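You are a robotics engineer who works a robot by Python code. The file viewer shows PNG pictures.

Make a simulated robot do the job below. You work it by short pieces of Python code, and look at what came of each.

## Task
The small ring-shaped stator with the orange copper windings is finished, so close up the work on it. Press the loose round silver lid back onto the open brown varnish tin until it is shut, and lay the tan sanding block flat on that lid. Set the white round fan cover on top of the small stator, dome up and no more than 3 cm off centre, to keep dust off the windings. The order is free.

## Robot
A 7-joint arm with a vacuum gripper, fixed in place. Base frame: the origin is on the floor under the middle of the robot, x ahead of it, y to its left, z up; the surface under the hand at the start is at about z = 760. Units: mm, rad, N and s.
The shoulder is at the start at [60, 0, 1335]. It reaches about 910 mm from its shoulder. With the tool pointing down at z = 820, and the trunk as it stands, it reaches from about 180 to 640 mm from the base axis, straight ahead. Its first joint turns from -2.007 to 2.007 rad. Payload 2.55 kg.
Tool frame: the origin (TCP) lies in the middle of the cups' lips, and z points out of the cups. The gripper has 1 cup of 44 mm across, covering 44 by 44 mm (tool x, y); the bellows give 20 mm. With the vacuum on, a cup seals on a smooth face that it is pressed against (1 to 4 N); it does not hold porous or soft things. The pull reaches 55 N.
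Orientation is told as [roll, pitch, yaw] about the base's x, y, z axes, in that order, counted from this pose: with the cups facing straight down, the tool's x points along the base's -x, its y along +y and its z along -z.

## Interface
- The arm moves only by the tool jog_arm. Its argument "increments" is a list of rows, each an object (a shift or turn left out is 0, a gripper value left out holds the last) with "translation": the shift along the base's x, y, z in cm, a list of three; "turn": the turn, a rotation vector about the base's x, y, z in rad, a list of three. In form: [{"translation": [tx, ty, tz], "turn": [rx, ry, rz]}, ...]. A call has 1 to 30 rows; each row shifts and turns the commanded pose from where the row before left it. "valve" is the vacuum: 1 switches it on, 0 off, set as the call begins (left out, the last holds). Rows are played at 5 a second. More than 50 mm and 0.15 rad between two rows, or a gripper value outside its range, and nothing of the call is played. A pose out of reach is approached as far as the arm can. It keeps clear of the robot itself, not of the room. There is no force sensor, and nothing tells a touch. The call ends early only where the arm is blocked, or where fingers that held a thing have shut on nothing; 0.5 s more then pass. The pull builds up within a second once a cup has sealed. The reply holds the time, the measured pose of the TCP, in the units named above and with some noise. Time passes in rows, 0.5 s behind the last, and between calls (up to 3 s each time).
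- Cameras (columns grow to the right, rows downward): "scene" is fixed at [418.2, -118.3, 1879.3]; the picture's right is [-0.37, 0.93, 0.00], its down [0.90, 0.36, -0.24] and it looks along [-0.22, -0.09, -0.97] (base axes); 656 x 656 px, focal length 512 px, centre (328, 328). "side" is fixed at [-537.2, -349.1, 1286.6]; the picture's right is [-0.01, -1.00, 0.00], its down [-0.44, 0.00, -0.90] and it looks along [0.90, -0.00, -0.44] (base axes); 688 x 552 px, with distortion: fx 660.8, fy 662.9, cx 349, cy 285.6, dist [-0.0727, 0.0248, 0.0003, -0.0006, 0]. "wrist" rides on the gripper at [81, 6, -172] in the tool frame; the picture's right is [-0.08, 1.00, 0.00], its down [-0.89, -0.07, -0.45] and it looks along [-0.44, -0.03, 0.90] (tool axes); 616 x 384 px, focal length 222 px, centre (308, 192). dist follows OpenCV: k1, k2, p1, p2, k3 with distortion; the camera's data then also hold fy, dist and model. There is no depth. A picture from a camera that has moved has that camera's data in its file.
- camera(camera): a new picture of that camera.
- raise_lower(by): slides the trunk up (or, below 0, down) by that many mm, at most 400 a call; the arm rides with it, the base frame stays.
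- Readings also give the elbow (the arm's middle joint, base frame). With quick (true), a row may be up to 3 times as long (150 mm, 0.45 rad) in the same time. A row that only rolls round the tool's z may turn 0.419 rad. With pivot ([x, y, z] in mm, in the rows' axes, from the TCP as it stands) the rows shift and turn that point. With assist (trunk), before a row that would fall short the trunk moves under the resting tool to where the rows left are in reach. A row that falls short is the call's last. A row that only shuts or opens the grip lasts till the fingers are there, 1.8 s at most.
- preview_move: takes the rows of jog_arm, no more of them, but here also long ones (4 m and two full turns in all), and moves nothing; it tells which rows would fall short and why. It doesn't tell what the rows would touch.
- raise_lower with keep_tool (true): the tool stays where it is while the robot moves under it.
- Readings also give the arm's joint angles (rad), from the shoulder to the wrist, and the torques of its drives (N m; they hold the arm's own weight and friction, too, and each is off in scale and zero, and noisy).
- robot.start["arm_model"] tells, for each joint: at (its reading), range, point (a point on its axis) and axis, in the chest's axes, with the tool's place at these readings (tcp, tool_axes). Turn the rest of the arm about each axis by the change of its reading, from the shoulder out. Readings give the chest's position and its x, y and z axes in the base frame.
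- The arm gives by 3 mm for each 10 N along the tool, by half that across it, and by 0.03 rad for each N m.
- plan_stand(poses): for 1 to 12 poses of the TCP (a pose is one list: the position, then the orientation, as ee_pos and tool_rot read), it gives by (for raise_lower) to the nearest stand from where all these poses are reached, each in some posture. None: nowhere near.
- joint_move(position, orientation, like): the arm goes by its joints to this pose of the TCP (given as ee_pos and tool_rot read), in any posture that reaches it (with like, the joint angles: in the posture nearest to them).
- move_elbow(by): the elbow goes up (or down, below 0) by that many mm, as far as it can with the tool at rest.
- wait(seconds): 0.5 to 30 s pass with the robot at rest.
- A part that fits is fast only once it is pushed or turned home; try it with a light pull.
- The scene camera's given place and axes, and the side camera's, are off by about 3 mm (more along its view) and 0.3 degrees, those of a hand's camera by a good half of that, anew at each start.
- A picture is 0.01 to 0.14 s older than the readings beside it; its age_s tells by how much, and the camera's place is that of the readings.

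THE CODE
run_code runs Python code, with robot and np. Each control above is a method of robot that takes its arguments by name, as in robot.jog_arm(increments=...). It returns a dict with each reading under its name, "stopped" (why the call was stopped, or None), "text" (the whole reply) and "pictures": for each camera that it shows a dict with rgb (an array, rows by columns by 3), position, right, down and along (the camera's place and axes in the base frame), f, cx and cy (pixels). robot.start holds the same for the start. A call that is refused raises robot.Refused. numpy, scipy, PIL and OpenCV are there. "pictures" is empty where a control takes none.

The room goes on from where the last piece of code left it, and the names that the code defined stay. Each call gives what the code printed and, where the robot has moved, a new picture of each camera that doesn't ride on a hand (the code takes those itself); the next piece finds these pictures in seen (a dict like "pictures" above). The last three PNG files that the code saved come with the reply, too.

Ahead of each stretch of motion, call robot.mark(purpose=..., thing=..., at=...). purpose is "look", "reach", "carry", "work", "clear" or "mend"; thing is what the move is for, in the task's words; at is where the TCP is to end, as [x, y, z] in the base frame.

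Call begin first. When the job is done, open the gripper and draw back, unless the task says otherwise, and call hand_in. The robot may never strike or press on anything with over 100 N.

Request:
begin()

```text
The code runs in /workdir/runs/start0.
clock: 0.0
ee_pos: [117.6, -364.2, 1076.4]
tool_rot: [-0.002, 0.0, -0.002]
joint angles: [1.415, 0.3, 0.297, 1.96, 0.0, 0.585, -1.415]
joint torques: [0.65, -8.01, -4.8, -3.28, -0.03, -0.16, -0.03]
elbow: [89.0, -162.0, 1593.5]
trunk travel left (down, up): [-887.0, 103.0]
chest position: [0.6, -0.8, 1334.6]
chest axes: [[1.0, 0.0002, 0.0005], [-0.0002, 1.0, 0.0003], [-0.0005, -0.0003, 1.0]]
at 0 s; pictures: scene, side
```

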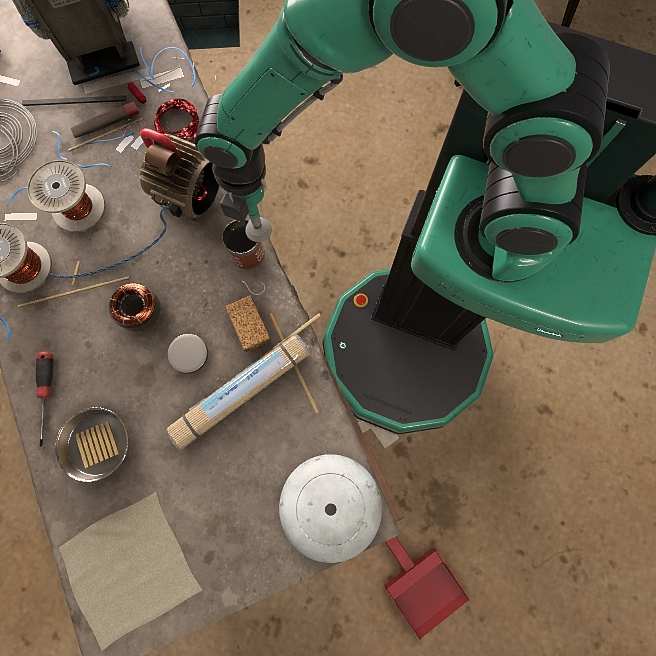

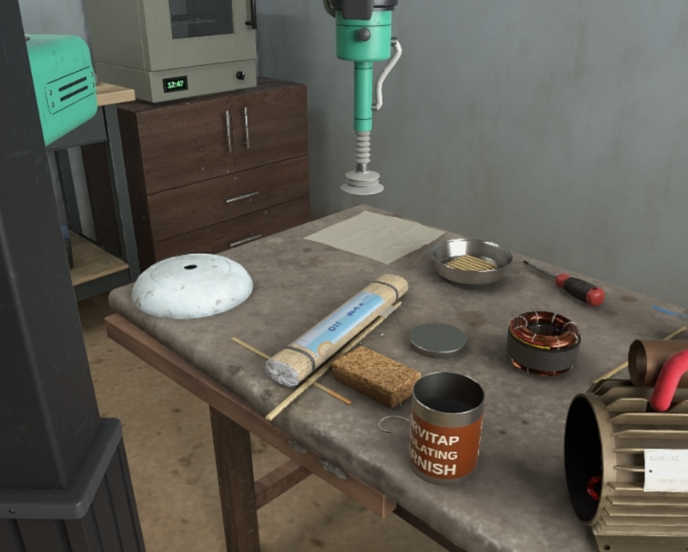

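```python
import cv2
from PIL import Image
S=robot.start
print(S.keys())
print(S['text'])
for k,v in S['pictures'].items():
    print(k,{a:b for a,b in v.items() if a!='rgb'})
print(S['arm_model'])
def crop(p,box,s,name):
    im=Image.fromarray(p['rgb'].astype(np.uint8)).crop(box)
    im=im.resize((im.width*s,im.height*s),Image.BICUBIC); im.save(name)
crop(S['pictures']['scene'],(90,190,330,430),5,'a.png')
crop(S['pictures']['side'],(310,280,610,500),4,'b.png')
w=robot.camera(camera='wrist')
print(w['text']); W0=w['pictures']['wrist']
print({a:b for a,b in W0.items() if a!='rgb'})
crop(W0,(0,0,616,384),2,'c.png')
```

```text
dict_keys(['stopped', 'text', 'clock', 'ee_pos', 'tool_rot', 'joint angles', 'joint torques', 'elbow', 'trunk travel left (down, up)', 'chest position', 'chest axes', 'pictures', 'arm_model'])
clock: 0.0
ee_pos: [117.6, -364.2, 1076.4]
tool_rot: [-0.002, 0.0, -0.002]
joint angles: [1.415, 0.3, 0.297, 1.96, 0.0, 0.585, -1.415]
joint torques: [0.65, -8.01, -4.8, -3.28, -0.03, -0.16, -0.03]
elbow: [89.0, -162.0, 1593.5]
trunk travel left (down, up): [-887.0, 103.0]
chest position: [0.6, -0.8, 1334.6]
chest axes: [[1.0, 0.0002, 0.0005], [-0.0002, 1.0, 0.0003], [-0.0005, -0.0003, 1.0]]
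scene {'position': array([ 418.2, -118.3, 1879.3]), 'right': array([-0.3708,  0.9287,  0.    ]), 'down': array([ 0.9013,  0.3599, -0.2413]), 'along': array([-0.2241, -0.0895, -0.9705]), 'f': 512.1, 'cx': 328.0, 'cy': 328.0, 'age_s': 0.092}
wrist {'position': array([  36. , -358.2, 1248.6]), 'right': array([ 7.960e-02,  9.968e-01, -4.000e-04]), 'down': array([ 0.8925, -0.0711,  0.4455]), 'along': array([ 0.4441, -0.0358, -0.8953]), 'f': 222.2, 'cx': 308.0, 'cy': 192.0, 'age_s': 0.047}
side {'position': array([-537.2, -349.1, 1286.6]), 'right': array([-0.0052, -1.    ,  0.    ]), 'down': array([-0.4396,  0.0023, -0.8982]), 'along': array([ 0.8982, -0.0047, -0.4396]), 'f': 660.8, 'cx': 349.0, 'cy': 285.6, 'fy': 662.9, 'dist': array([-0.0727,  0.0248,  0.0003, -0.0006,  0.    ]), 'model': 'radial', 'age_s': 0.062}
{'at': [1.41476, 0.29985, 0.29653, 1.95983, -0.00035, 0.58538, -1.41459], 'range': [[-1.95477, 1.95477], [-0.31416, 2.70526], [-0.45379, 1.65806], [0.03491, 2.56563], [-2.86234, 2.86234], [-2.00713, 0.95993], [-3.00197, 3.00197]], 'point': [[60.6, 0.4, -99.8], [60.6, 0.5, 0.2], [67.9, -45.3, 150.1], [86.3, -161.5, 259.8], [99.6, -246.2, 195.2], [117.9, -363.6, 16.0], [117.9, -363.6, -54.0]], 'axis': [[-0.0005, -0.0003, -1.0], [0.9878, 0.1554, -0.0005], [0.9878, 0.1554, -0.0005], [0.9878, 0.1554, -0.0005], [0.0855, -0.5461, -0.8334], [0.9878, 0.1557, -0.0007], [-0.0006, -0.0004, -1.0]], 'slides': [False, False, False, False, False, False, False], 'tcp': [117.8, -363.7, -257.0], 'tool_axes': [[-1.0, -0.0001, 0.0006], [-0.0001, 1.0, -0.0004], [-0.0006, -0.0004, -1.0]]}
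taken
{'position': array([  36. , -358.2, 1248.6]), 'right': array([ 7.960e-02,  9.968e-01, -4.000e-04]), 'down': array([ 0.8925, -0.0711,  0.4455]), 'along': array([ 0.4441, -0.0358, -0.8953]), 'f': 222.2, 'cx': 308.0, 'cy': 192.0, 'age_s': 0.047}
at 0 s; pictures: a.png, b.png, c.png
```

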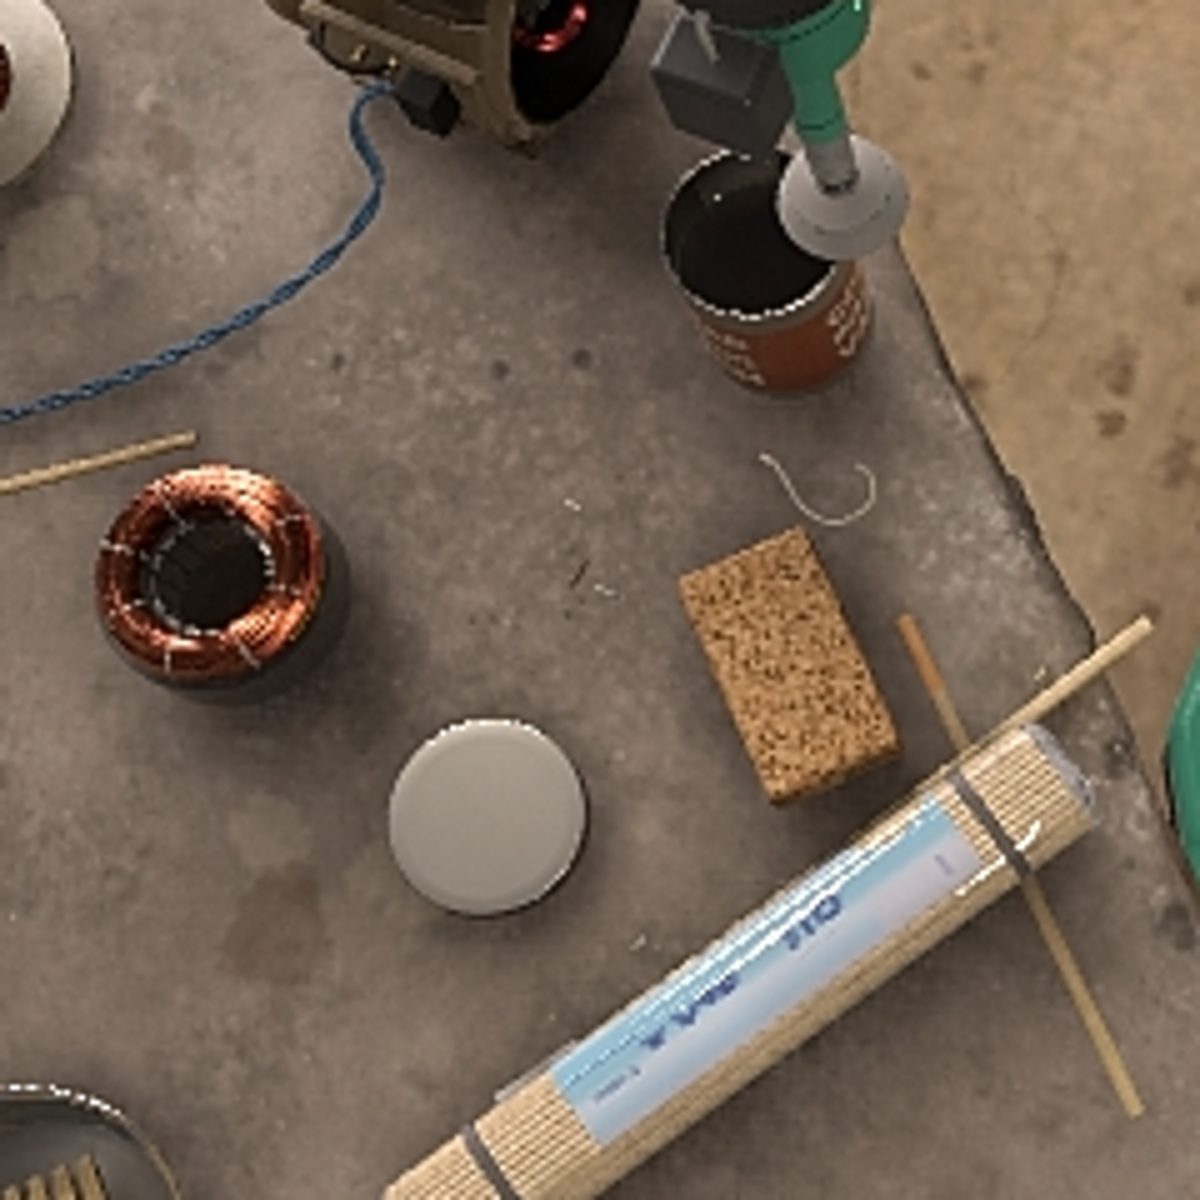

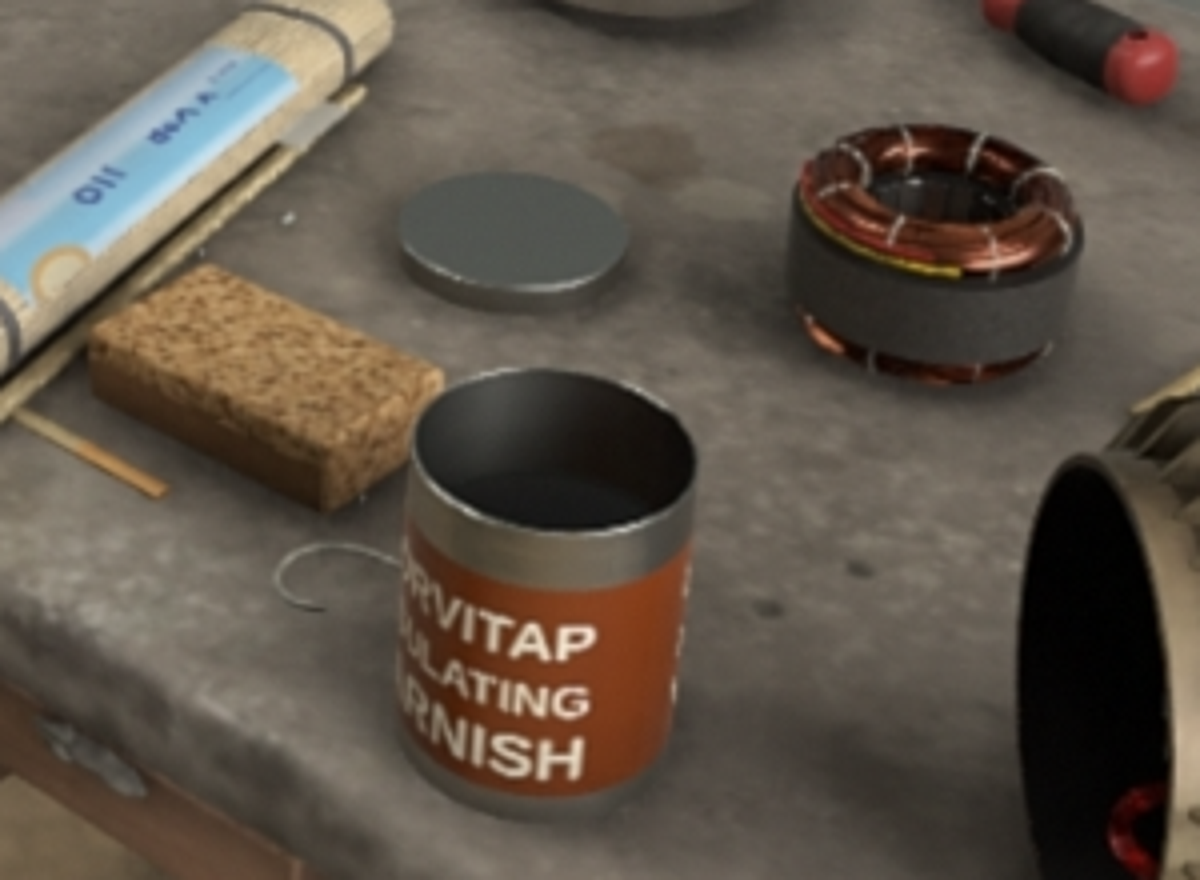

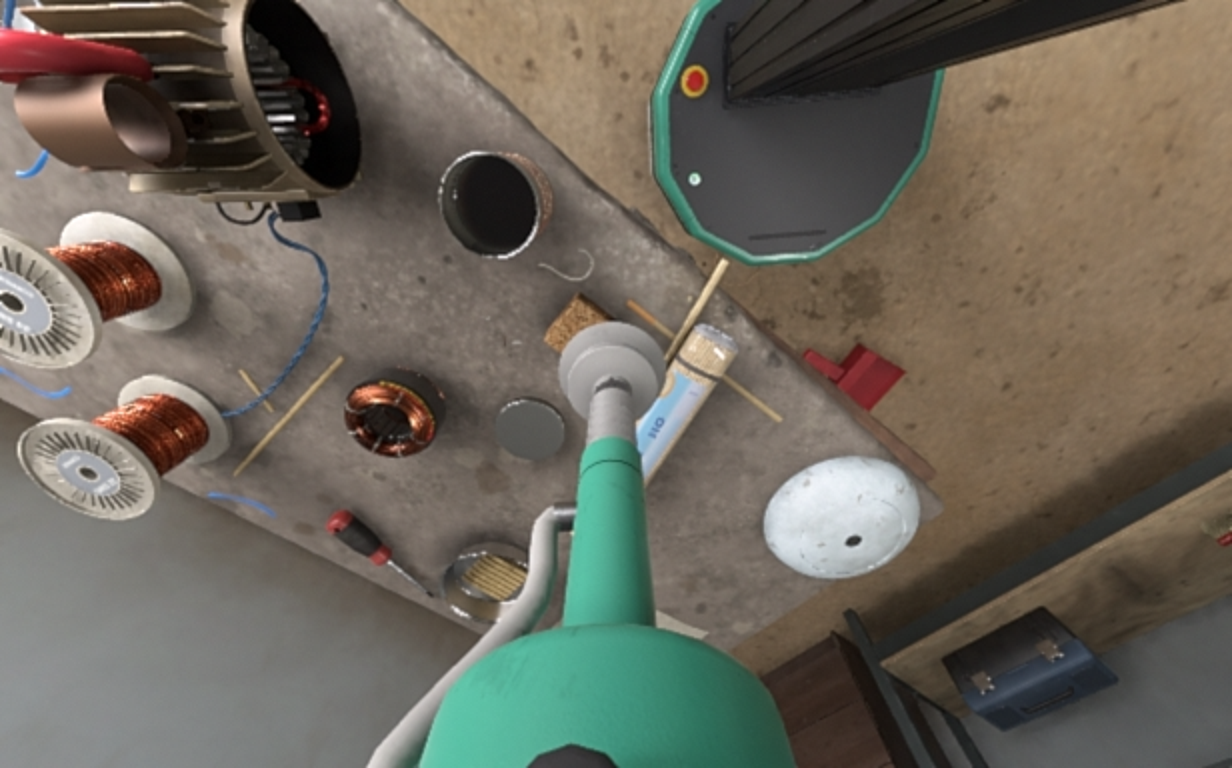

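```python
def proj(p,P):
    P=np.atleast_2d(np.array(P,float))-p['position']
    x=P@p['right'];y=P@p['down'];z=P@p['along']
    x=x/z;y=y/z
    if 'dist' in p:
        k1,k2,p1,p2,k3=p['dist'];r2=x*x+y*y
        g=1+k1*r2+k2*r2**2+k3*r2**3
        x,y=x*g+2*p1*x*y+p2*(r2+2*x*x),y*g+p1*(r2+2*y*y)+2*p2*x*y
    return np.c_[p['cx']+p['f']*x,p['cy']+p.get('fy',p['f'])*y]
def ray(p,uv):
    x=(uv[0]-p['cx'])/p['f'];y=(uv[1]-p['cy'])/p.get('fy',p['f'])
    if 'dist' in p:
        K=np.array([[p['f'],0,p['cx']],[0,p['fy'],p['cy']],[0,0,1.]])
        x,y=cv2.undistortPoints(np.array([[uv]],float),K,np.array(p['dist']))[0,0]
    d=p['along']+x*p['right']+y*p['down']
    return d/np.linalg.norm(d)
def onz(p,uv,z):
    d=ray(p,uv);return p['position']+d*(z-p['position'][2])/d[2]
def tri(obs):
    A=np.zeros((3,3));b=np.zeros(3)
    for p,uv in obs:
        d=ray(p,uv);M=np.eye(3)-np.outer(d,d);A+=M;b+=M@p['position']
    X=np.linalg.solve(A,b)
    return X,[np.round(proj(p,X)[0]-uv,2) for p,uv in obs]
def avg(cam,n=6):
    ps=[robot.camera(camera=cam)['pictures'][cam] for i in range(n)]
    p=dict(ps[0]);p['rgb']=np.mean([q['rgb'].astype(float) for q in ps],0)
    for k in ['position','right','down','along']:
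        p[k]=np.mean([q[k] for q in ps],0)
    if cam=='wrist': print(np.std([q['position'] for q in ps],0),np.std([q['along'] for q in ps],0))
    return p
SC=avg('scene');SD=avg('side');W0=avg('wrist')
np.set_printoptions(precision=2,suppress=True)
crop(SC,(265,440,395,575),8,'a.png')
crop(SD,(120,235,270,335),8,'b.png')
crop(W0,(370,215,475,300),10,'c.png')
print('lid',tri([(SC,(90+487/5,190+817/5)),(SD,(310+514/4,280+231/4)),(W0,(265,214.5))]))
print('tin',tri([(SC,(90+750/5,190+233/5)),(SD,(310+555/4,280+450/4)),(W0,(245,102.5))]))
print('stator',tri([(SC,(90+210/5,190+570/5)),(SD,(310+938/4,280+185/4)),(W0,(195,209.5))]))
print('cover',tri([(SC,(330.5,509.5)),(SD,(190.5,267)),(W0,(426.5,270.5))]))
print('tcp',proj(SC,S['ee_pos']),proj(SD,S['ee_pos']),proj(W0,S['ee_pos']))
```

```text
[0.00000000e+00 0.00000000e+00 2.27373675e-13] [0.00000000e+00 0.00000000e+00 1.11022302e-16]
lid (array([ 329.56, -489.21,  771.76]), [array([-0.87, -0.95]), array([-0.56,  1.21]), array([0.68, 0.78])])
tin (array([  62.13, -462.65,  860.59]), [array([ 0.53, -1.32]), array([0.37, 1.27]), array([0.59, 2.45])])
stator (array([ 277.67, -631.89,  818.95]), [array([-0.63, -1.75]), array([-0.81,  2.27]), array([0.79, 1.87])])
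cover (array([513.61, -76.61, 808.84]), [array([-0.81, -0.  ]), array([-0.26,  0.17]), array([ 0.44, -0.05])])
tcp [[259.08 230.31]] [[360.33 189.26]] [[308.68 187.97]]
at 0 s; pictures: a.png, b.png, c.png
```

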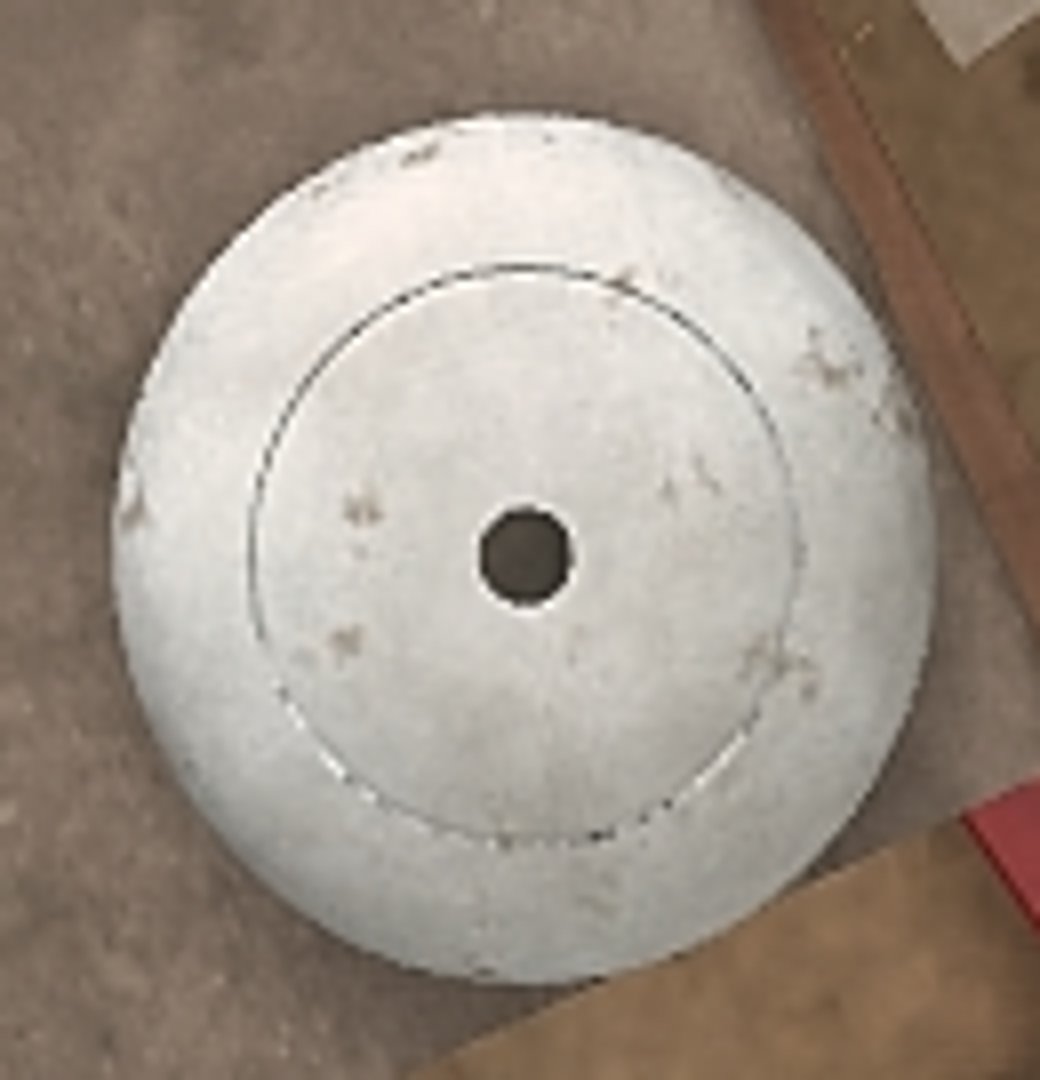

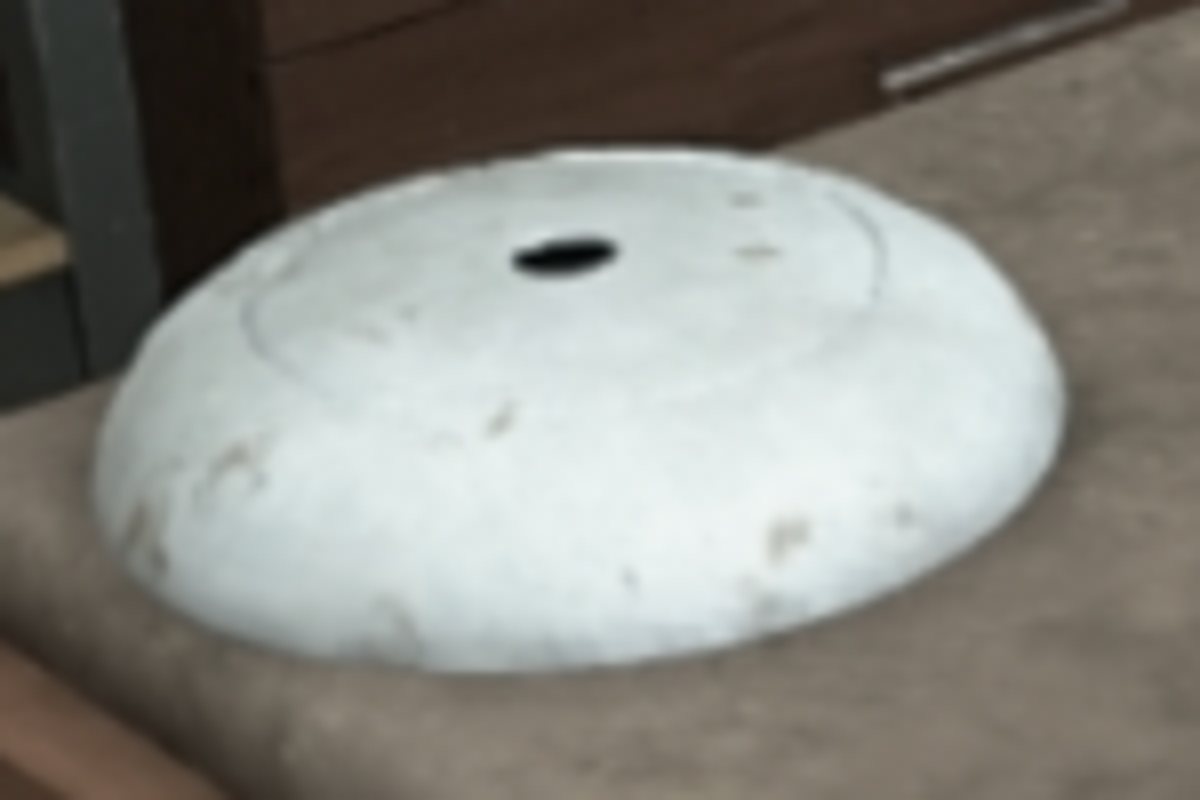

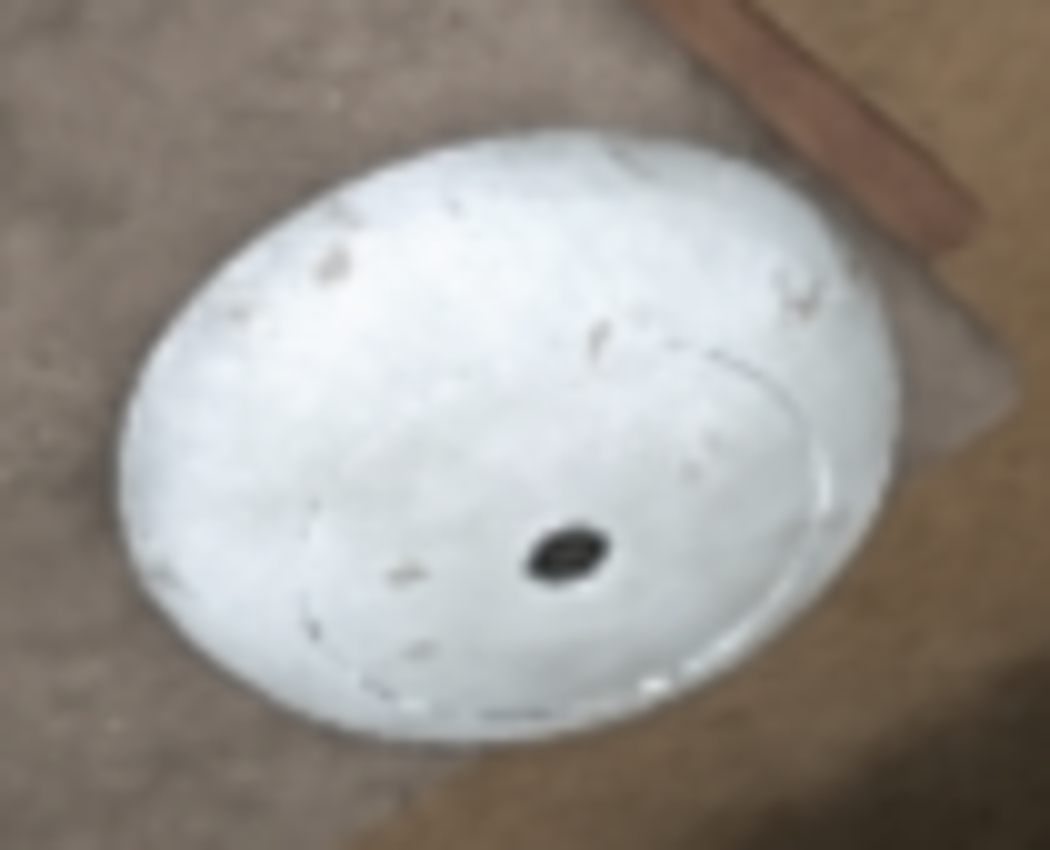

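```python
def circ(c,r,n=120,a0=0,a1=2*np.pi):
    t=np.linspace(a0,a1,n);return np.c_[c[0]+r*np.cos(t),c[1]+r*np.sin(t),np.full(n,c[2])]
def view(p,box,s,curves=[],pts=[],gam=1.0):
    rgb=255*(p['rgb']/255.)**gam
    im=Image.fromarray(rgb.astype(np.uint8)).crop(box)
    im=np.array(im.resize((im.width*s,im.height*s),Image.BICUBIC))
    for C in curves:
        for u in (proj(p,C)-box[:2])*s: cv2.circle(im,(int(u[0]),int(u[1])),1,(0,255,0),-1)
    for U in pts:
        for u in (np.atleast_2d(U)-box[:2])*s: cv2.circle(im,(int(u[0]),int(u[1])),2,(255,0,255),-1)
    return im
def save(ims,name):
    h=max(i.shape[0] for i in ims)
    Image.fromarray(np.hstack([np.pad(i,((0,h-i.shape[0]),(0,4),(0,0))) for i in ims])).save(name)
def auto(p,c,R,size=600,curves=[],pts=[],gam=1.0):
    u=proj(p,c)[0];r=int(R*p['f']/((np.array(c)-p['position'])@p['along']))+2
    box=(int(u[0])-r,int(u[1])-r,int(u[0])+r,int(u[1])+r)
    return view(p,box,max(1,size//(2*r)),curves,pts,gam)
cams=[SC,SD,W0]
save([auto(p,[62,-462.6,820],85,curves=[circ([62,-462.6,860.6],39),circ([62,-462.6,760],39)]) for p in cams],'a.png')
save([auto(p,[329.5,-489.2,771.7],60,curves=[circ([329.5,-489.2,771.7],42.5)]) for p in cams],'b.png')
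save([auto(p,S['ee_pos'],40,curves=[circ(S['ee_pos'],22)]) for p in cams],'c.png')
```

```text
at 0 s; pictures: a.png, b.png, c.png
```

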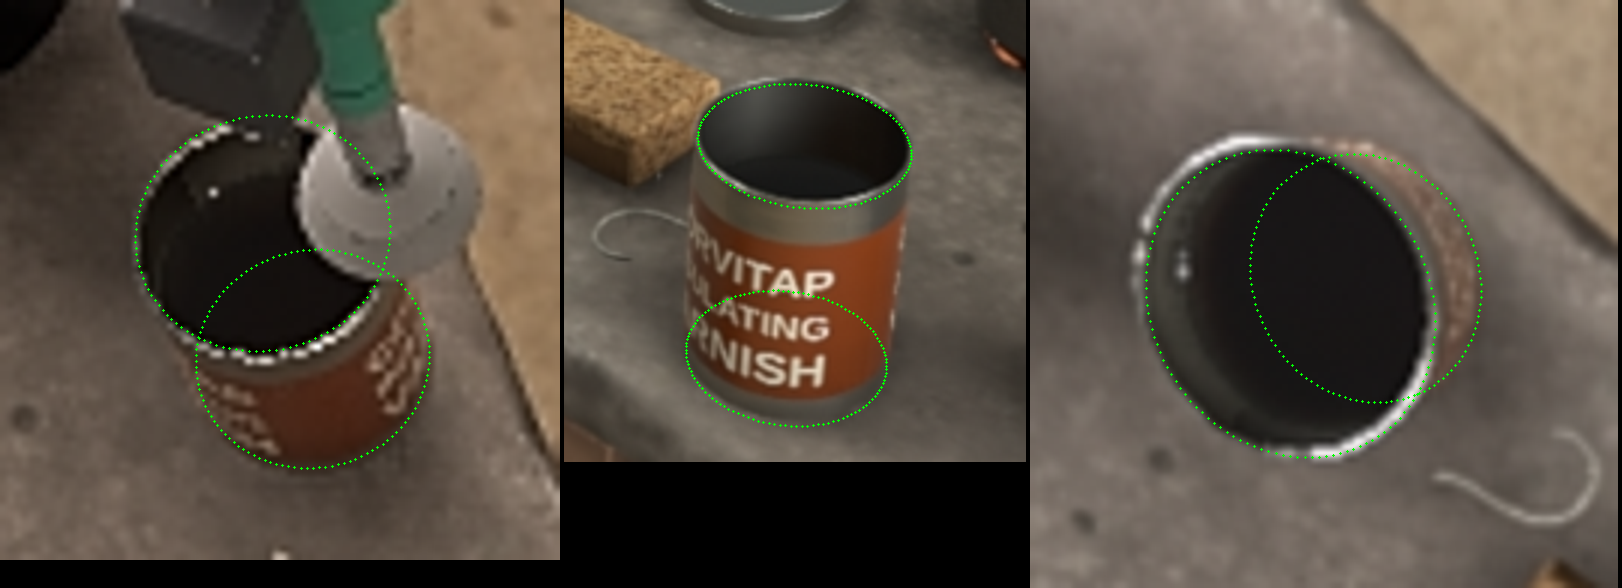

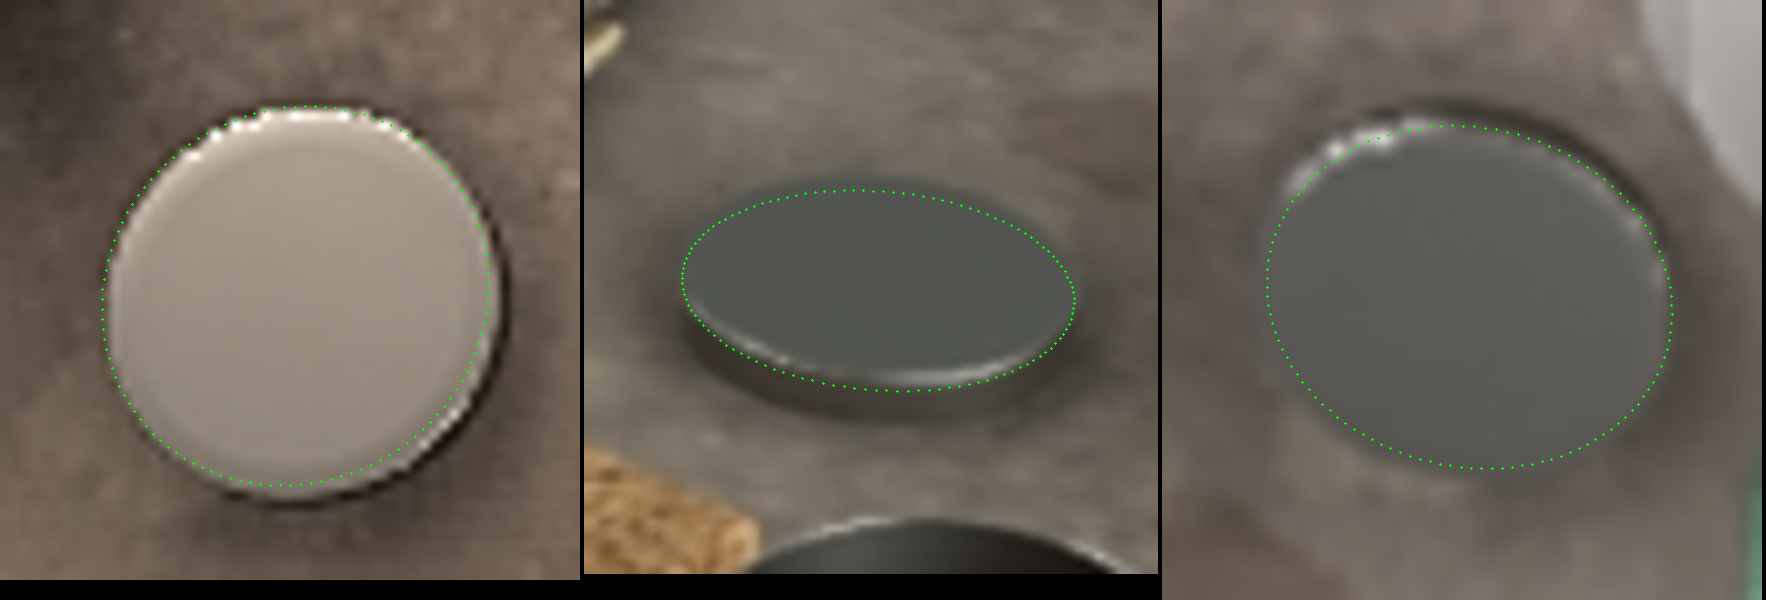

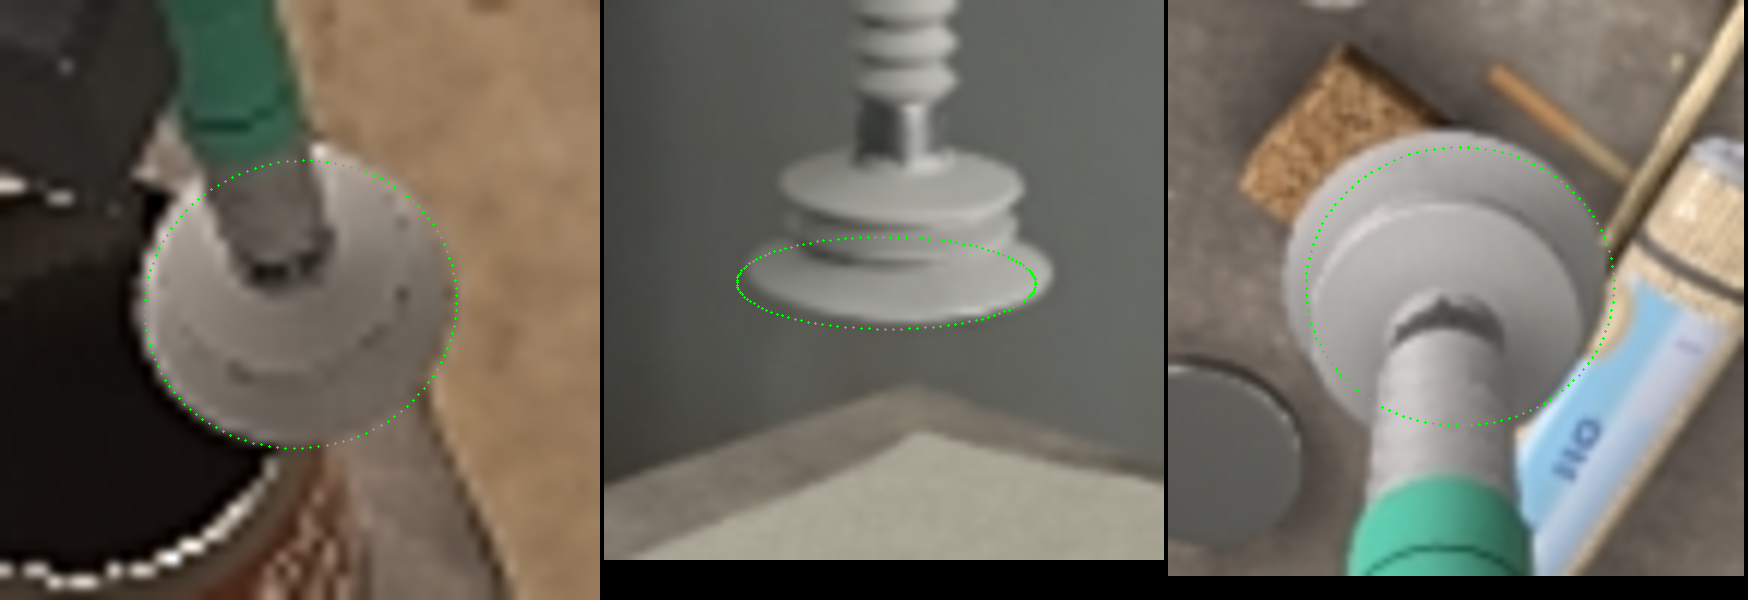

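```python
from scipy.ndimage import map_coordinates,gaussian_filter
from scipy.optimize import least_squares
from scipy.spatial.transform import Rotation as Rot
def ortho(p,z,x0=-100,x1=800,y0=-950,y1=50,res=1.0):
    xs=np.arange(x0,x1,res);ys=np.arange(y0,y1,res)
    X,Y=np.meshgrid(xs,ys,indexing='ij')
    uv=proj(p,np.c_[X.ravel(),Y.ravel(),np.full(X.size,z)])-0.5
    return cv2.remap(p['rgb'].astype(np.float32),uv[:,0].reshape(X.shape).astype(np.float32),uv[:,1].reshape(X.shape).astype(np.float32),cv2.INTER_CUBIC)
for n,p in zip('abc',cams):
    Image.fromarray(np.clip(ortho(p,760),0,255).astype(np.uint8)).save(n+'.png')
```

```text
at 0 s; pictures: a.png, b.png, c.png
```

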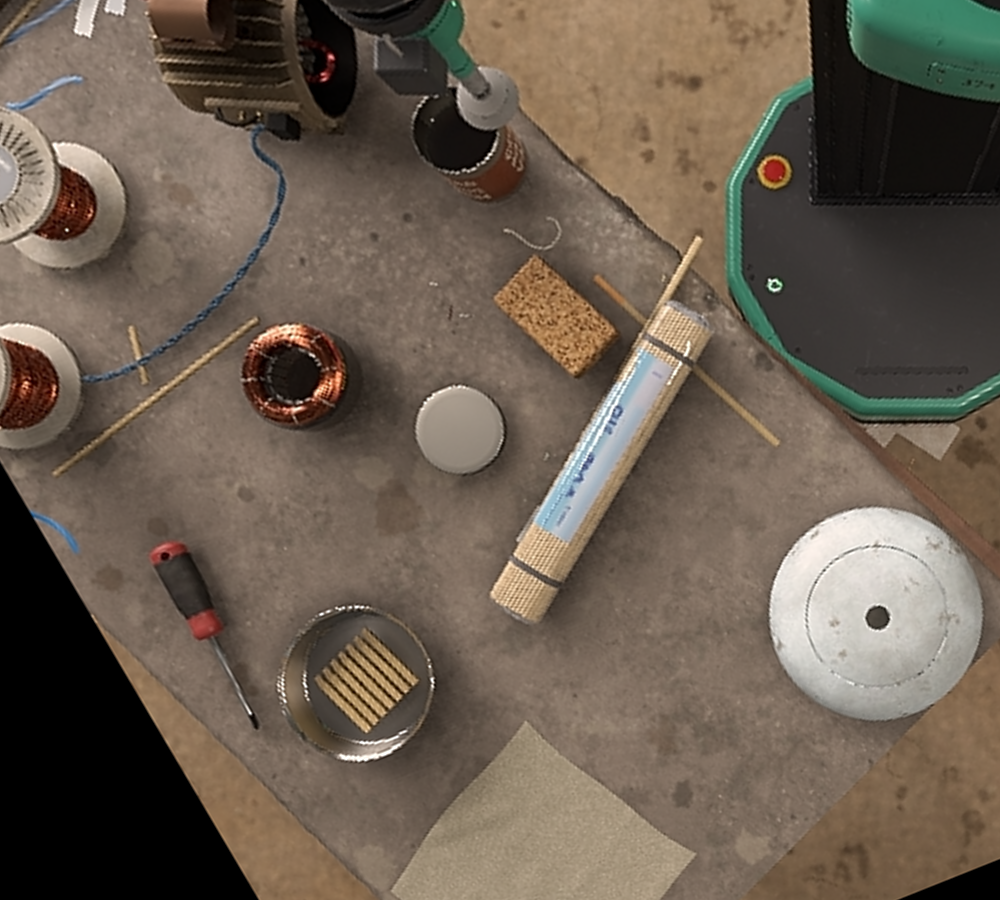

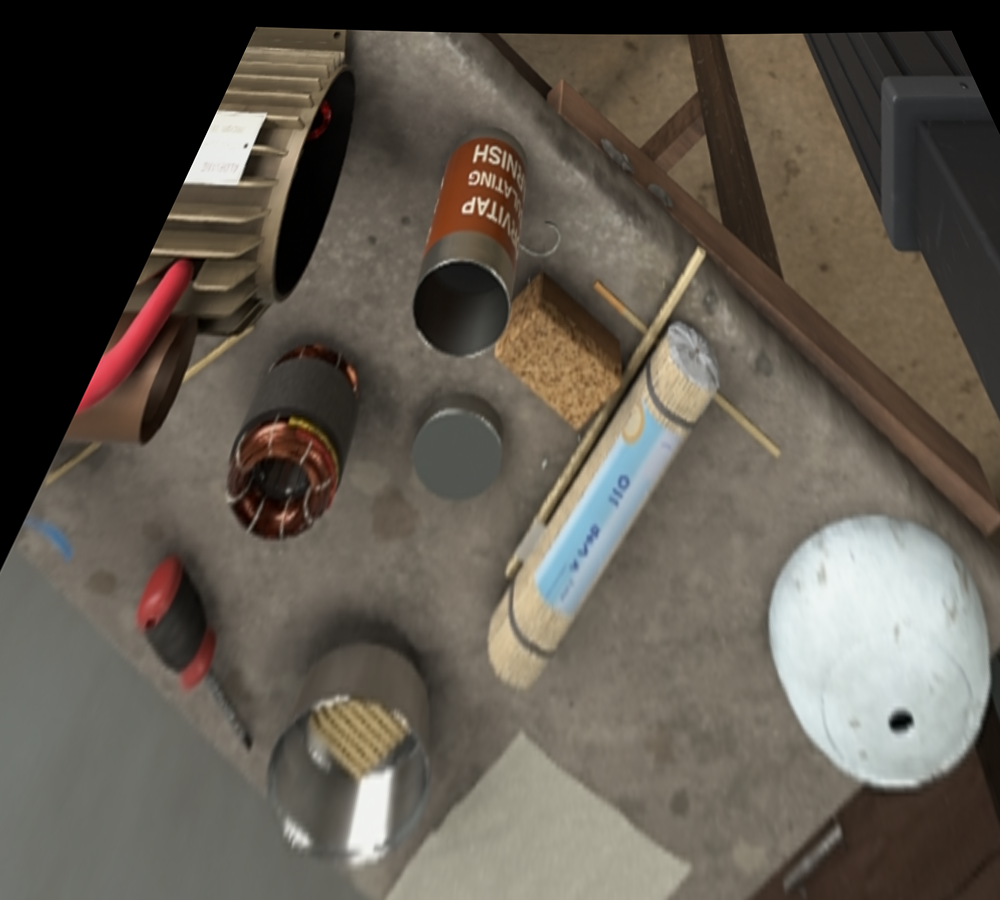

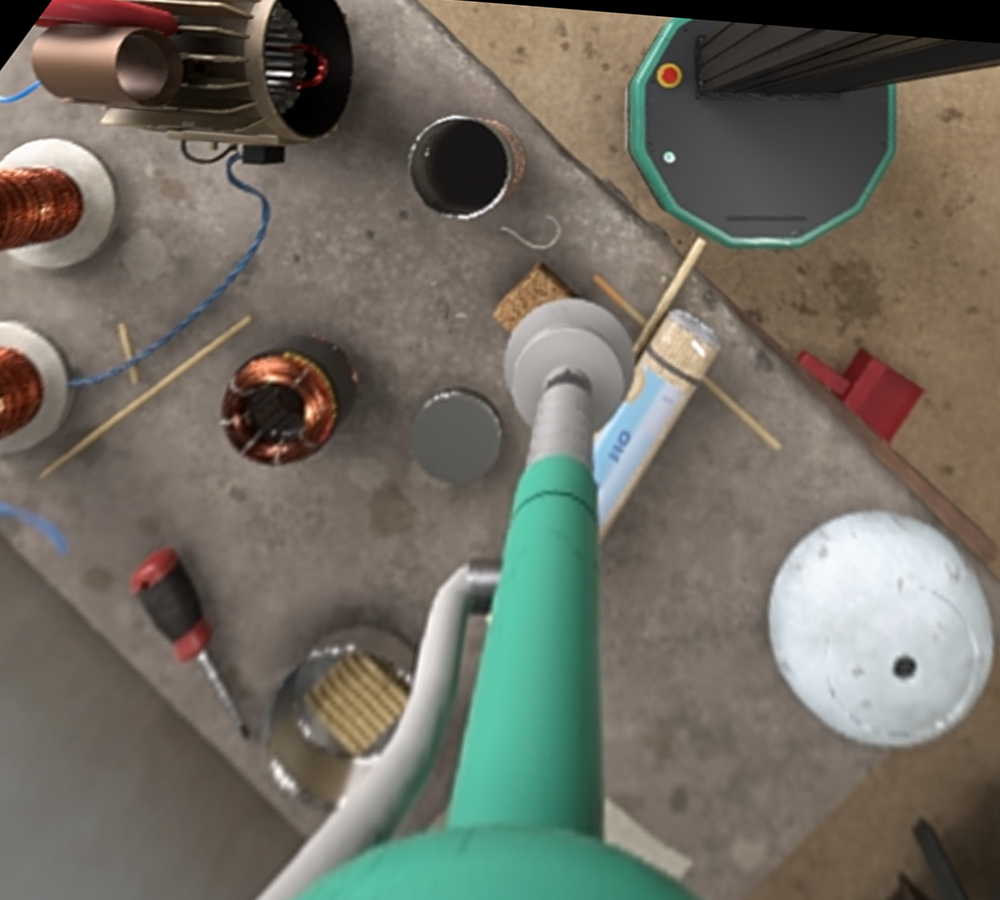

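```python
def patch(p,c,z,h):
    o=ortho(p,z,c[0]-h,c[0]+h+.5,c[1]-h,c[1]+h+.5).mean(2)
    o=np.log(np.clip(o,5,None))
    return (gaussian_filter(o,2.0)-gaussian_filter(o,8)).astype(np.float32)
def match(ref,p,c,z=760,h=20,sr=14):
    T=patch(ref,c,z,h+10)[10:-10,10:-10];I=patch(p,c,z,h+sr+10)[10:-10,10:-10]
    R=cv2.matchTemplate(I,T,cv2.TM_CCOEFF_NORMED)
    i,j=np.unravel_index(R.argmax(),R.shape)
    if i in(0,R.shape[0]-1) or j in(0,R.shape[1]-1): return None,0
    di=.5*(R[i-1,j]-R[i+1,j])/(R[i-1,j]-2*R[i,j]+R[i+1,j]);dj=.5*(R[i,j-1]-R[i,j+1])/(R[i,j-1]-2*R[i,j]+R[i,j+1])
    return np.array([i+di-sr,j+dj-sr]),R[i,j]
locs=[(395,225),(390,275),(395,510),(400,470),(245,495),(110,578),(180,197),(160,262),(682,793),(755,848),(640,640),(700,560),(600,700),(470,560),(320,570),(160,470),(700,680),(800,470),(400,160),(385,330),(440,300),(200,520),(526,735),(690,850),(720,490),(330,200),(230,220),(590,235)]
feat=[]
for u,v in locs:
    c=np.array([v-100.,u-950.])
    r=[match(SC,p,c) for p in (SD,W0)]
    print(c,r)
    feat.append((c,r))
def edges(p,C,cen,rng=3,sign=0,chan=None):
    g=p['rgb'].mean(2) if chan is None else chan
    uv=proj(p,C);t=np.gradient(uv,axis=0);n=np.c_[t[:,1],-t[:,0]];n/=np.linalg.norm(n,axis=1)[:,None]
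    n*=np.sign(((uv-proj(p,cen))*n).sum(1))[:,None]
    s=np.arange(-rng,rng+.01,.1);out=[]
    for a,b in zip(uv,n):
        q=a+s[:,None]*b-0.5
        v=map_coordinates(g,[q[:,1],q[:,0]],order=3,mode='nearest') if False else cv2.remap(g.astype(np.float32),q[None,:,0].astype(np.float32),q[None,:,1].astype(np.float32),cv2.INTER_CUBIC)[0]
        d=np.gradient(gaussian_filter(v,4))
        d=abs(d) if sign==0 else d*sign
        out.append(a+s[d.argmax()]*b)
    return np.array(out)
```

```text
[ 125. -555.] [(array([ 2.92, -1.81]), np.float32(0.9879001)), (array([-2.75, -3.8 ]), np.float32(0.98234093))]
[ 175. -560.] [(array([ 2.88, -3.65]), np.float32(0.5072367)), (array([-2.08, -4.14]), np.float32(0.9786428))]
[ 410. -555.] [(array([ 5.35, -3.76]), np.float32(0.9754051)), (array([ 0.84, -5.56]), np.float32(0.9751648))]
[ 370. -550.] [(array([ 4.78, -4.17]), np.float32(0.79056215)), (array([ 0.64, -6.29]), np.float32(0.8348858))]
[ 395. -705.] [(None, 0), (array([ 0.06, -7.88]), np.float32(0.9800087))]
[ 478. -840.] [(array([ 4.15, -6.8 ]), np.float32(0.9178702)), (array([  0.54, -11.07]), np.float32(0.93125814))]
[  97. -770.] [(None, 0), (array([-4.37, -7.16]), np.float32(0.9732447))]
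[ 162. -790.] [(array([ 5.4 , 11.92]), np.float32(0.37165916)), (array([-3.42, -7.69]), np.float32(0.96074))]
[ 693. -268.] [(array([ 8.89, -3.05]), np.float32(0.9748616)), (array([ 5.26, -3.85]), np.float32(0.9601147))]
[ 748. -195.] [(array([ 9.54, -2.91]), np.float32(0.6731635)), (array([ 6.33, -3.6 ]), np.float32(0.94232553))]
[ 540. -310.] [(array([ 7.3 , -2.44]), np.float32(0.95013124)), (array([ 3.73, -3.19]), np.float32(0.9707205))]
[ 460. -250.] [(array([ 6.87, -1.61]), np.float32(0.974169)), (array([ 3.07, -1.93]), np.float32(0.98059106))]
[ 600. -350.] [(array([ 7.64, -3.17]), np.float32(0.93175447)), (array([1.49, 4.36]), np.float32(0.24965124))]
[ 460. -480.] [(array([ 5.93, -3.23]), np.float32(0.8435016)), (None, 0)]
[ 470. -630.] [(array([ 4.93, -4.8 ]), np.float32(0.8985893)), (array([ 1.16, -7.34]), np.float32(0.93067265))]
[ 370. -790.] [(array([ 4.92, -5.7 ]), np.float32(0.85037583)), (array([-0.71, -8.98]), np.float32(0.94020116))]
[ 580. -250.] [(array([ 7.98, -2.35]), np.float32(0.94196534)), (array([ 4.1 , -2.65]), np.float32(0.9191665))]
[ 370. -150.] [(array([ 6.69, -0.41]), np.float32(0.9661083)), (array([2.64, 0.01]), np.float32(0.96850085))]
[  60. -550.] [(array([-12.99,  -1.05]), np.float32(0.2844102)), (array([2.99, 1.43]), np.float32(0.32074255))]
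[ 230. -565.] [(array([ 4.33, -3.14]), np.float32(0.79283684)), (array([-1.16, -4.42]), np.float32(0.87911636))]
[ 200. -510.] [(array([ -8.03, -12.06]), np.float32(0.24036172)), (array([-1.05, -3.42]), np.float32(0.9078405))]
[ 420. -750.] [(array([ 4.75, -5.11]), np.float32(0.70013404)), (array([ 0.53, -9.18]), np.float32(0.87209207))]
[ 635. -424.] [(array([ 9.24, -4.32]), np.float32(0.93257105)), (array([-7.03, 12.15]), np.float32(0.31540877))]
[ 750. -260.] [(array([12.62, -2.58]), np.float32(0.925512)), (array([ 7.24, -2.1 ]), np.float32(0.8382167))]
[ 390. -230.] [(array([ 6.59, -1.22]), np.float32(0.9743612)), (array([ 2.49, -1.23]), np.float32(0.97491306))]
[ 100. -620.] [(array([ 2.31, -2.19]), np.float32(0.105875984)), (array([-3.27, -4.62]), np.float32(0.9607421))]
[ 120. -720.] [(None, 0), (array([-3.23, -7.08]), np.float32(0.7476688))]
[ 135. -360.] [(array([ 3.97, -0.74]), np.float32(0.97566277)), (array([-1.39, -0.96]), np.float32(0.9687589))]
at 0 s; pictures: none, as the robot has not moved
```

```python
tcp0=np.array(S['ee_pos'])
def shifted(p,du):
    q=dict(p);q['cx']=p['cx']+du[0];q['cy']=p['cy']+du[1];return q
D=np.deg2rad
cupE=[edges(shifted(SC,(-.6,-.3)),circ(tcp0,22.7,40,D(-90),D(165)),tcp0,1.5),
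      edges(shifted(SD,(2,-1.5)),circ(tcp0,22.7,40,D(60),D(300)),tcp0,2,-1),
      edges(shifted(W0,(-2.2,-1.7)),circ(tcp0,22.9,60,D(45),D(320)),tcp0,2)]
save([auto(p,tcp0,40,pts=[e]) for p,e in zip(cams,cupE)],'a.png')
```

```text
at 0 s; pictures: a.png
```

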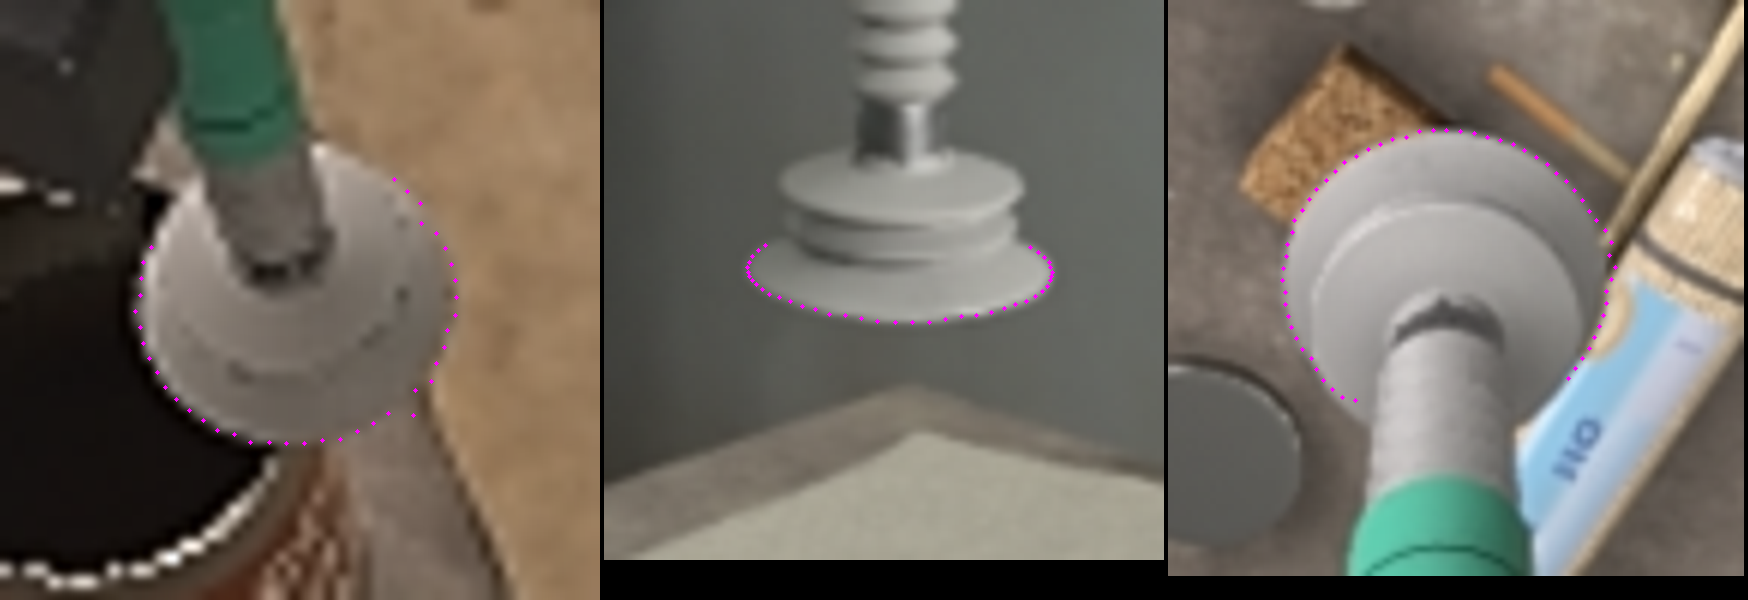

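```python
def corr(p,e):
    q=dict(p);A=np.c_[p['right'],p['down'],p['along']]
    q['position']=p['position']+A@e[:3]
    B=A@Rot.from_rotvec(e[3:6]/1000).as_matrix()
    q['right'],q['down'],q['along']=B.T
    q['f']=p['f']*(1+e[6]/100)
    if 'fy' in p:q['fy']=p['fy']*(1+e[6]/100)
    return q
def cdist(p,C,E):
    uv=proj(p,C);a=uv[:-1];d=uv[1:]-a
    t=np.clip(((E[:,None]-a)*d).sum(2)/(d*d).sum(1),0,1)
    v=E[:,None]-(a+t[...,None]*d);n=np.linalg.norm(v,axis=2);k=n.argmin(1);i=np.arange(len(E))
    return n[i,k]*np.sign(d[k,0]*v[i,k,1]-d[k,1]*v[i,k,0])
M=[]  # (view idx, uv scene, uv view)
views=[(0,SC),(1,SD),(2,W0)]
for k,(c,r) in enumerate(feat):
    if k in(22,23):continue
    for j,(d,sc) in enumerate(r):
        if sc>0.85: M.append((j+1,proj(SC,[*c,760])[0],proj(cams[j+1],[*(c+d),760])[0]))
CUP=[(i,tcp0,cupE[i]) for i in range(3)]
sig=np.array([3,3,8,5,5,5,.3]*2+[1.8,1.8,5,3.5,3.5,3.5,.3])
def res(x,parts=False):
    cs=[corr(p,x[7*i:7*i+7]) for i,p in views]
    r1=np.concatenate([proj(cs[j],onz(cs[0],a,x[21]))[0]-b for j,a,b in M])
    r2=np.concatenate([cdist(cs[j],circ(t+[0,0,x[23]],x[22]),E) for j,t,E in CUP])
    if parts:return r1,r2
    return np.r_[r1/.2,r2/.7,x[:21]/sig,(x[23]-.5)/1,(x[22]-22.3)/.6]
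x0=np.r_[np.zeros(21),760,22.5,0.5]
sol=least_squares(res,x0,loss='soft_l1',f_scale=2);X=sol.x
print(X[:21].reshape(3,7),X[21:],[r.std() for r in res(X,True)])
print(np.sqrt(np.diag(np.linalg.inv(sol.jac.T@sol.jac))))
cc=[corr(p,X[7*i:7*i+7]) for i,p in views]
def T3(*uv):return tri([(p,u) for p,u in zip(cc,uv) if u is not None])
print('lid',T3((90+487/5,190+817/5),(310+514/4,280+231/4),(265,214.5)))
print('tin',T3((90+750/5,190+233/5),(310+555/4,280+450/4),(245,102.5)))
print('stator',T3((90+210/5,190+570/5),(310+938/4,280+185/4),(195,209.5)))
print('cover',T3((265+526/8,440+556/8),(120+565/8,235+256/8),(426.7,270.4)))
for a,b,c in [((679,578),(443,370),(272.3,169.5)),((801,526),(325,445),(289.7,146.8)),((772,795),(206,263),None),((896,742),(90,333),None)]:
    print('blk',T3((90+a[0]/5,190+a[1]/5),(310+b[0]/4,280+b[1]/4),c))
```

```text
[[-0.11 -1.09 -3.82 -3.08  0.6   3.88  0.02]
 [-1.16  0.55  1.28 -0.25 -1.22 -0.1   0.13]
 [ 1.25  0.6   5.89 -2.21  3.54 -1.26  0.02]] [761.31  22.51   0.58] [np.float64(0.07147469879024856), np.float64(0.296061121060363)]
[1.51 1.72 5.88 1.71 1.28 2.16 0.28 1.5  1.15 4.81 0.65 2.05 1.08 0.23
 0.25 0.48 1.78 1.09 1.24 2.   0.2  2.42 0.17 0.92]
lid (array([ 331.39, -487.08,  770.88]), [array([ 0.04, -0.38]), array([-0.34,  0.73]), array([-0.09,  0.63])])
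tin (array([  64.36, -460.54,  859.65]), [array([ 0.69, -0.41]), array([0.28, 0.49]), array([-0.3,  1.2])])
stator (array([ 279.47, -629.42,  817.99]), [array([ 0.39, -0.72]), array([-0.76,  1.83]), array([-0.6 ,  1.62])])
cover (array([516.59, -74.29, 806.45]), [array([-0.09, -0.08]), array([-0.07,  0.18]), array([0.04, 0.16])])
blk (array([ 204.64, -446.41,  793.15]), [array([ 0.07, -0.17]), array([-0.16,  0.28]), array([-0.09,  0.31])])
blk (array([ 160.78, -404.55,  792.86]), [array([ 0.94, -0.7 ]), array([0.03, 1.04]), array([-0.51,  1.59])])
blk (array([ 279.29, -369.12,  790.17]), [array([0.04, 0.  ]), array([ 0.08, -0.02])])
blk (array([ 237.31, -328.43,  787.72]), [array([0.15, 0.03]), array([ 0.27, -0.06])])
at 0 s; pictures: none, as the robot has not moved
```

```python
def fitcirc(ps,c,r,rng=1.5,arcs=None,signs=None,it=2,fixz=False):
    x=np.r_[c,r].astype(float);z0=x[2]
    for _ in range(it):
        Es=[edges(p,circ(x[:3],x[3],60,*(D(arcs[i]) if arcs else (0,2*np.pi))),x[:3],rng,signs[i] if signs else 0) for i,p in enumerate(ps)]
        s=least_squares(lambda x:np.r_[np.concatenate([cdist(p,circ(x[:3],x[3]),E) for p,E in zip(ps,Es)]),(x[2]-z0)*(100 if fixz else 0)],x,loss='soft_l1',f_scale=.3);x=s.x
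    return x,Es,np.median(abs(s.fun))
L,E,e=fitcirc(cc,[331.4,-487,771],42.5);print(L,e)
save([auto(p,L[:3],60,curves=[circ(L[:3],L[3]),circ([L[0],L[1],761],L[3])]) for p in cc],'a.png')
T,E,e=fitcirc(cc,[63.5,-461,860],38,signs=[1,1,1]);print(T,e)
save([auto(p,[62,-462,830],75,curves=[circ(T[:3],T[3]),circ([T[0],T[1],761],40)]) for p in cc],'b.png')
save([auto(p,[279,-629,800],75,curves=[circ([279,-629.4,824],38),circ([279,-629.4,808],51),circ([279,-629.4,775],51)]) for p in cc],'c.png')
```

```text
[ 331.62 -486.68  772.56   43.78] 0.22001463085522602
[  64.51 -460.23  861.04   38.1 ] 0.18089060342418944
at 0 s; pictures: a.png, b.png, c.png
```

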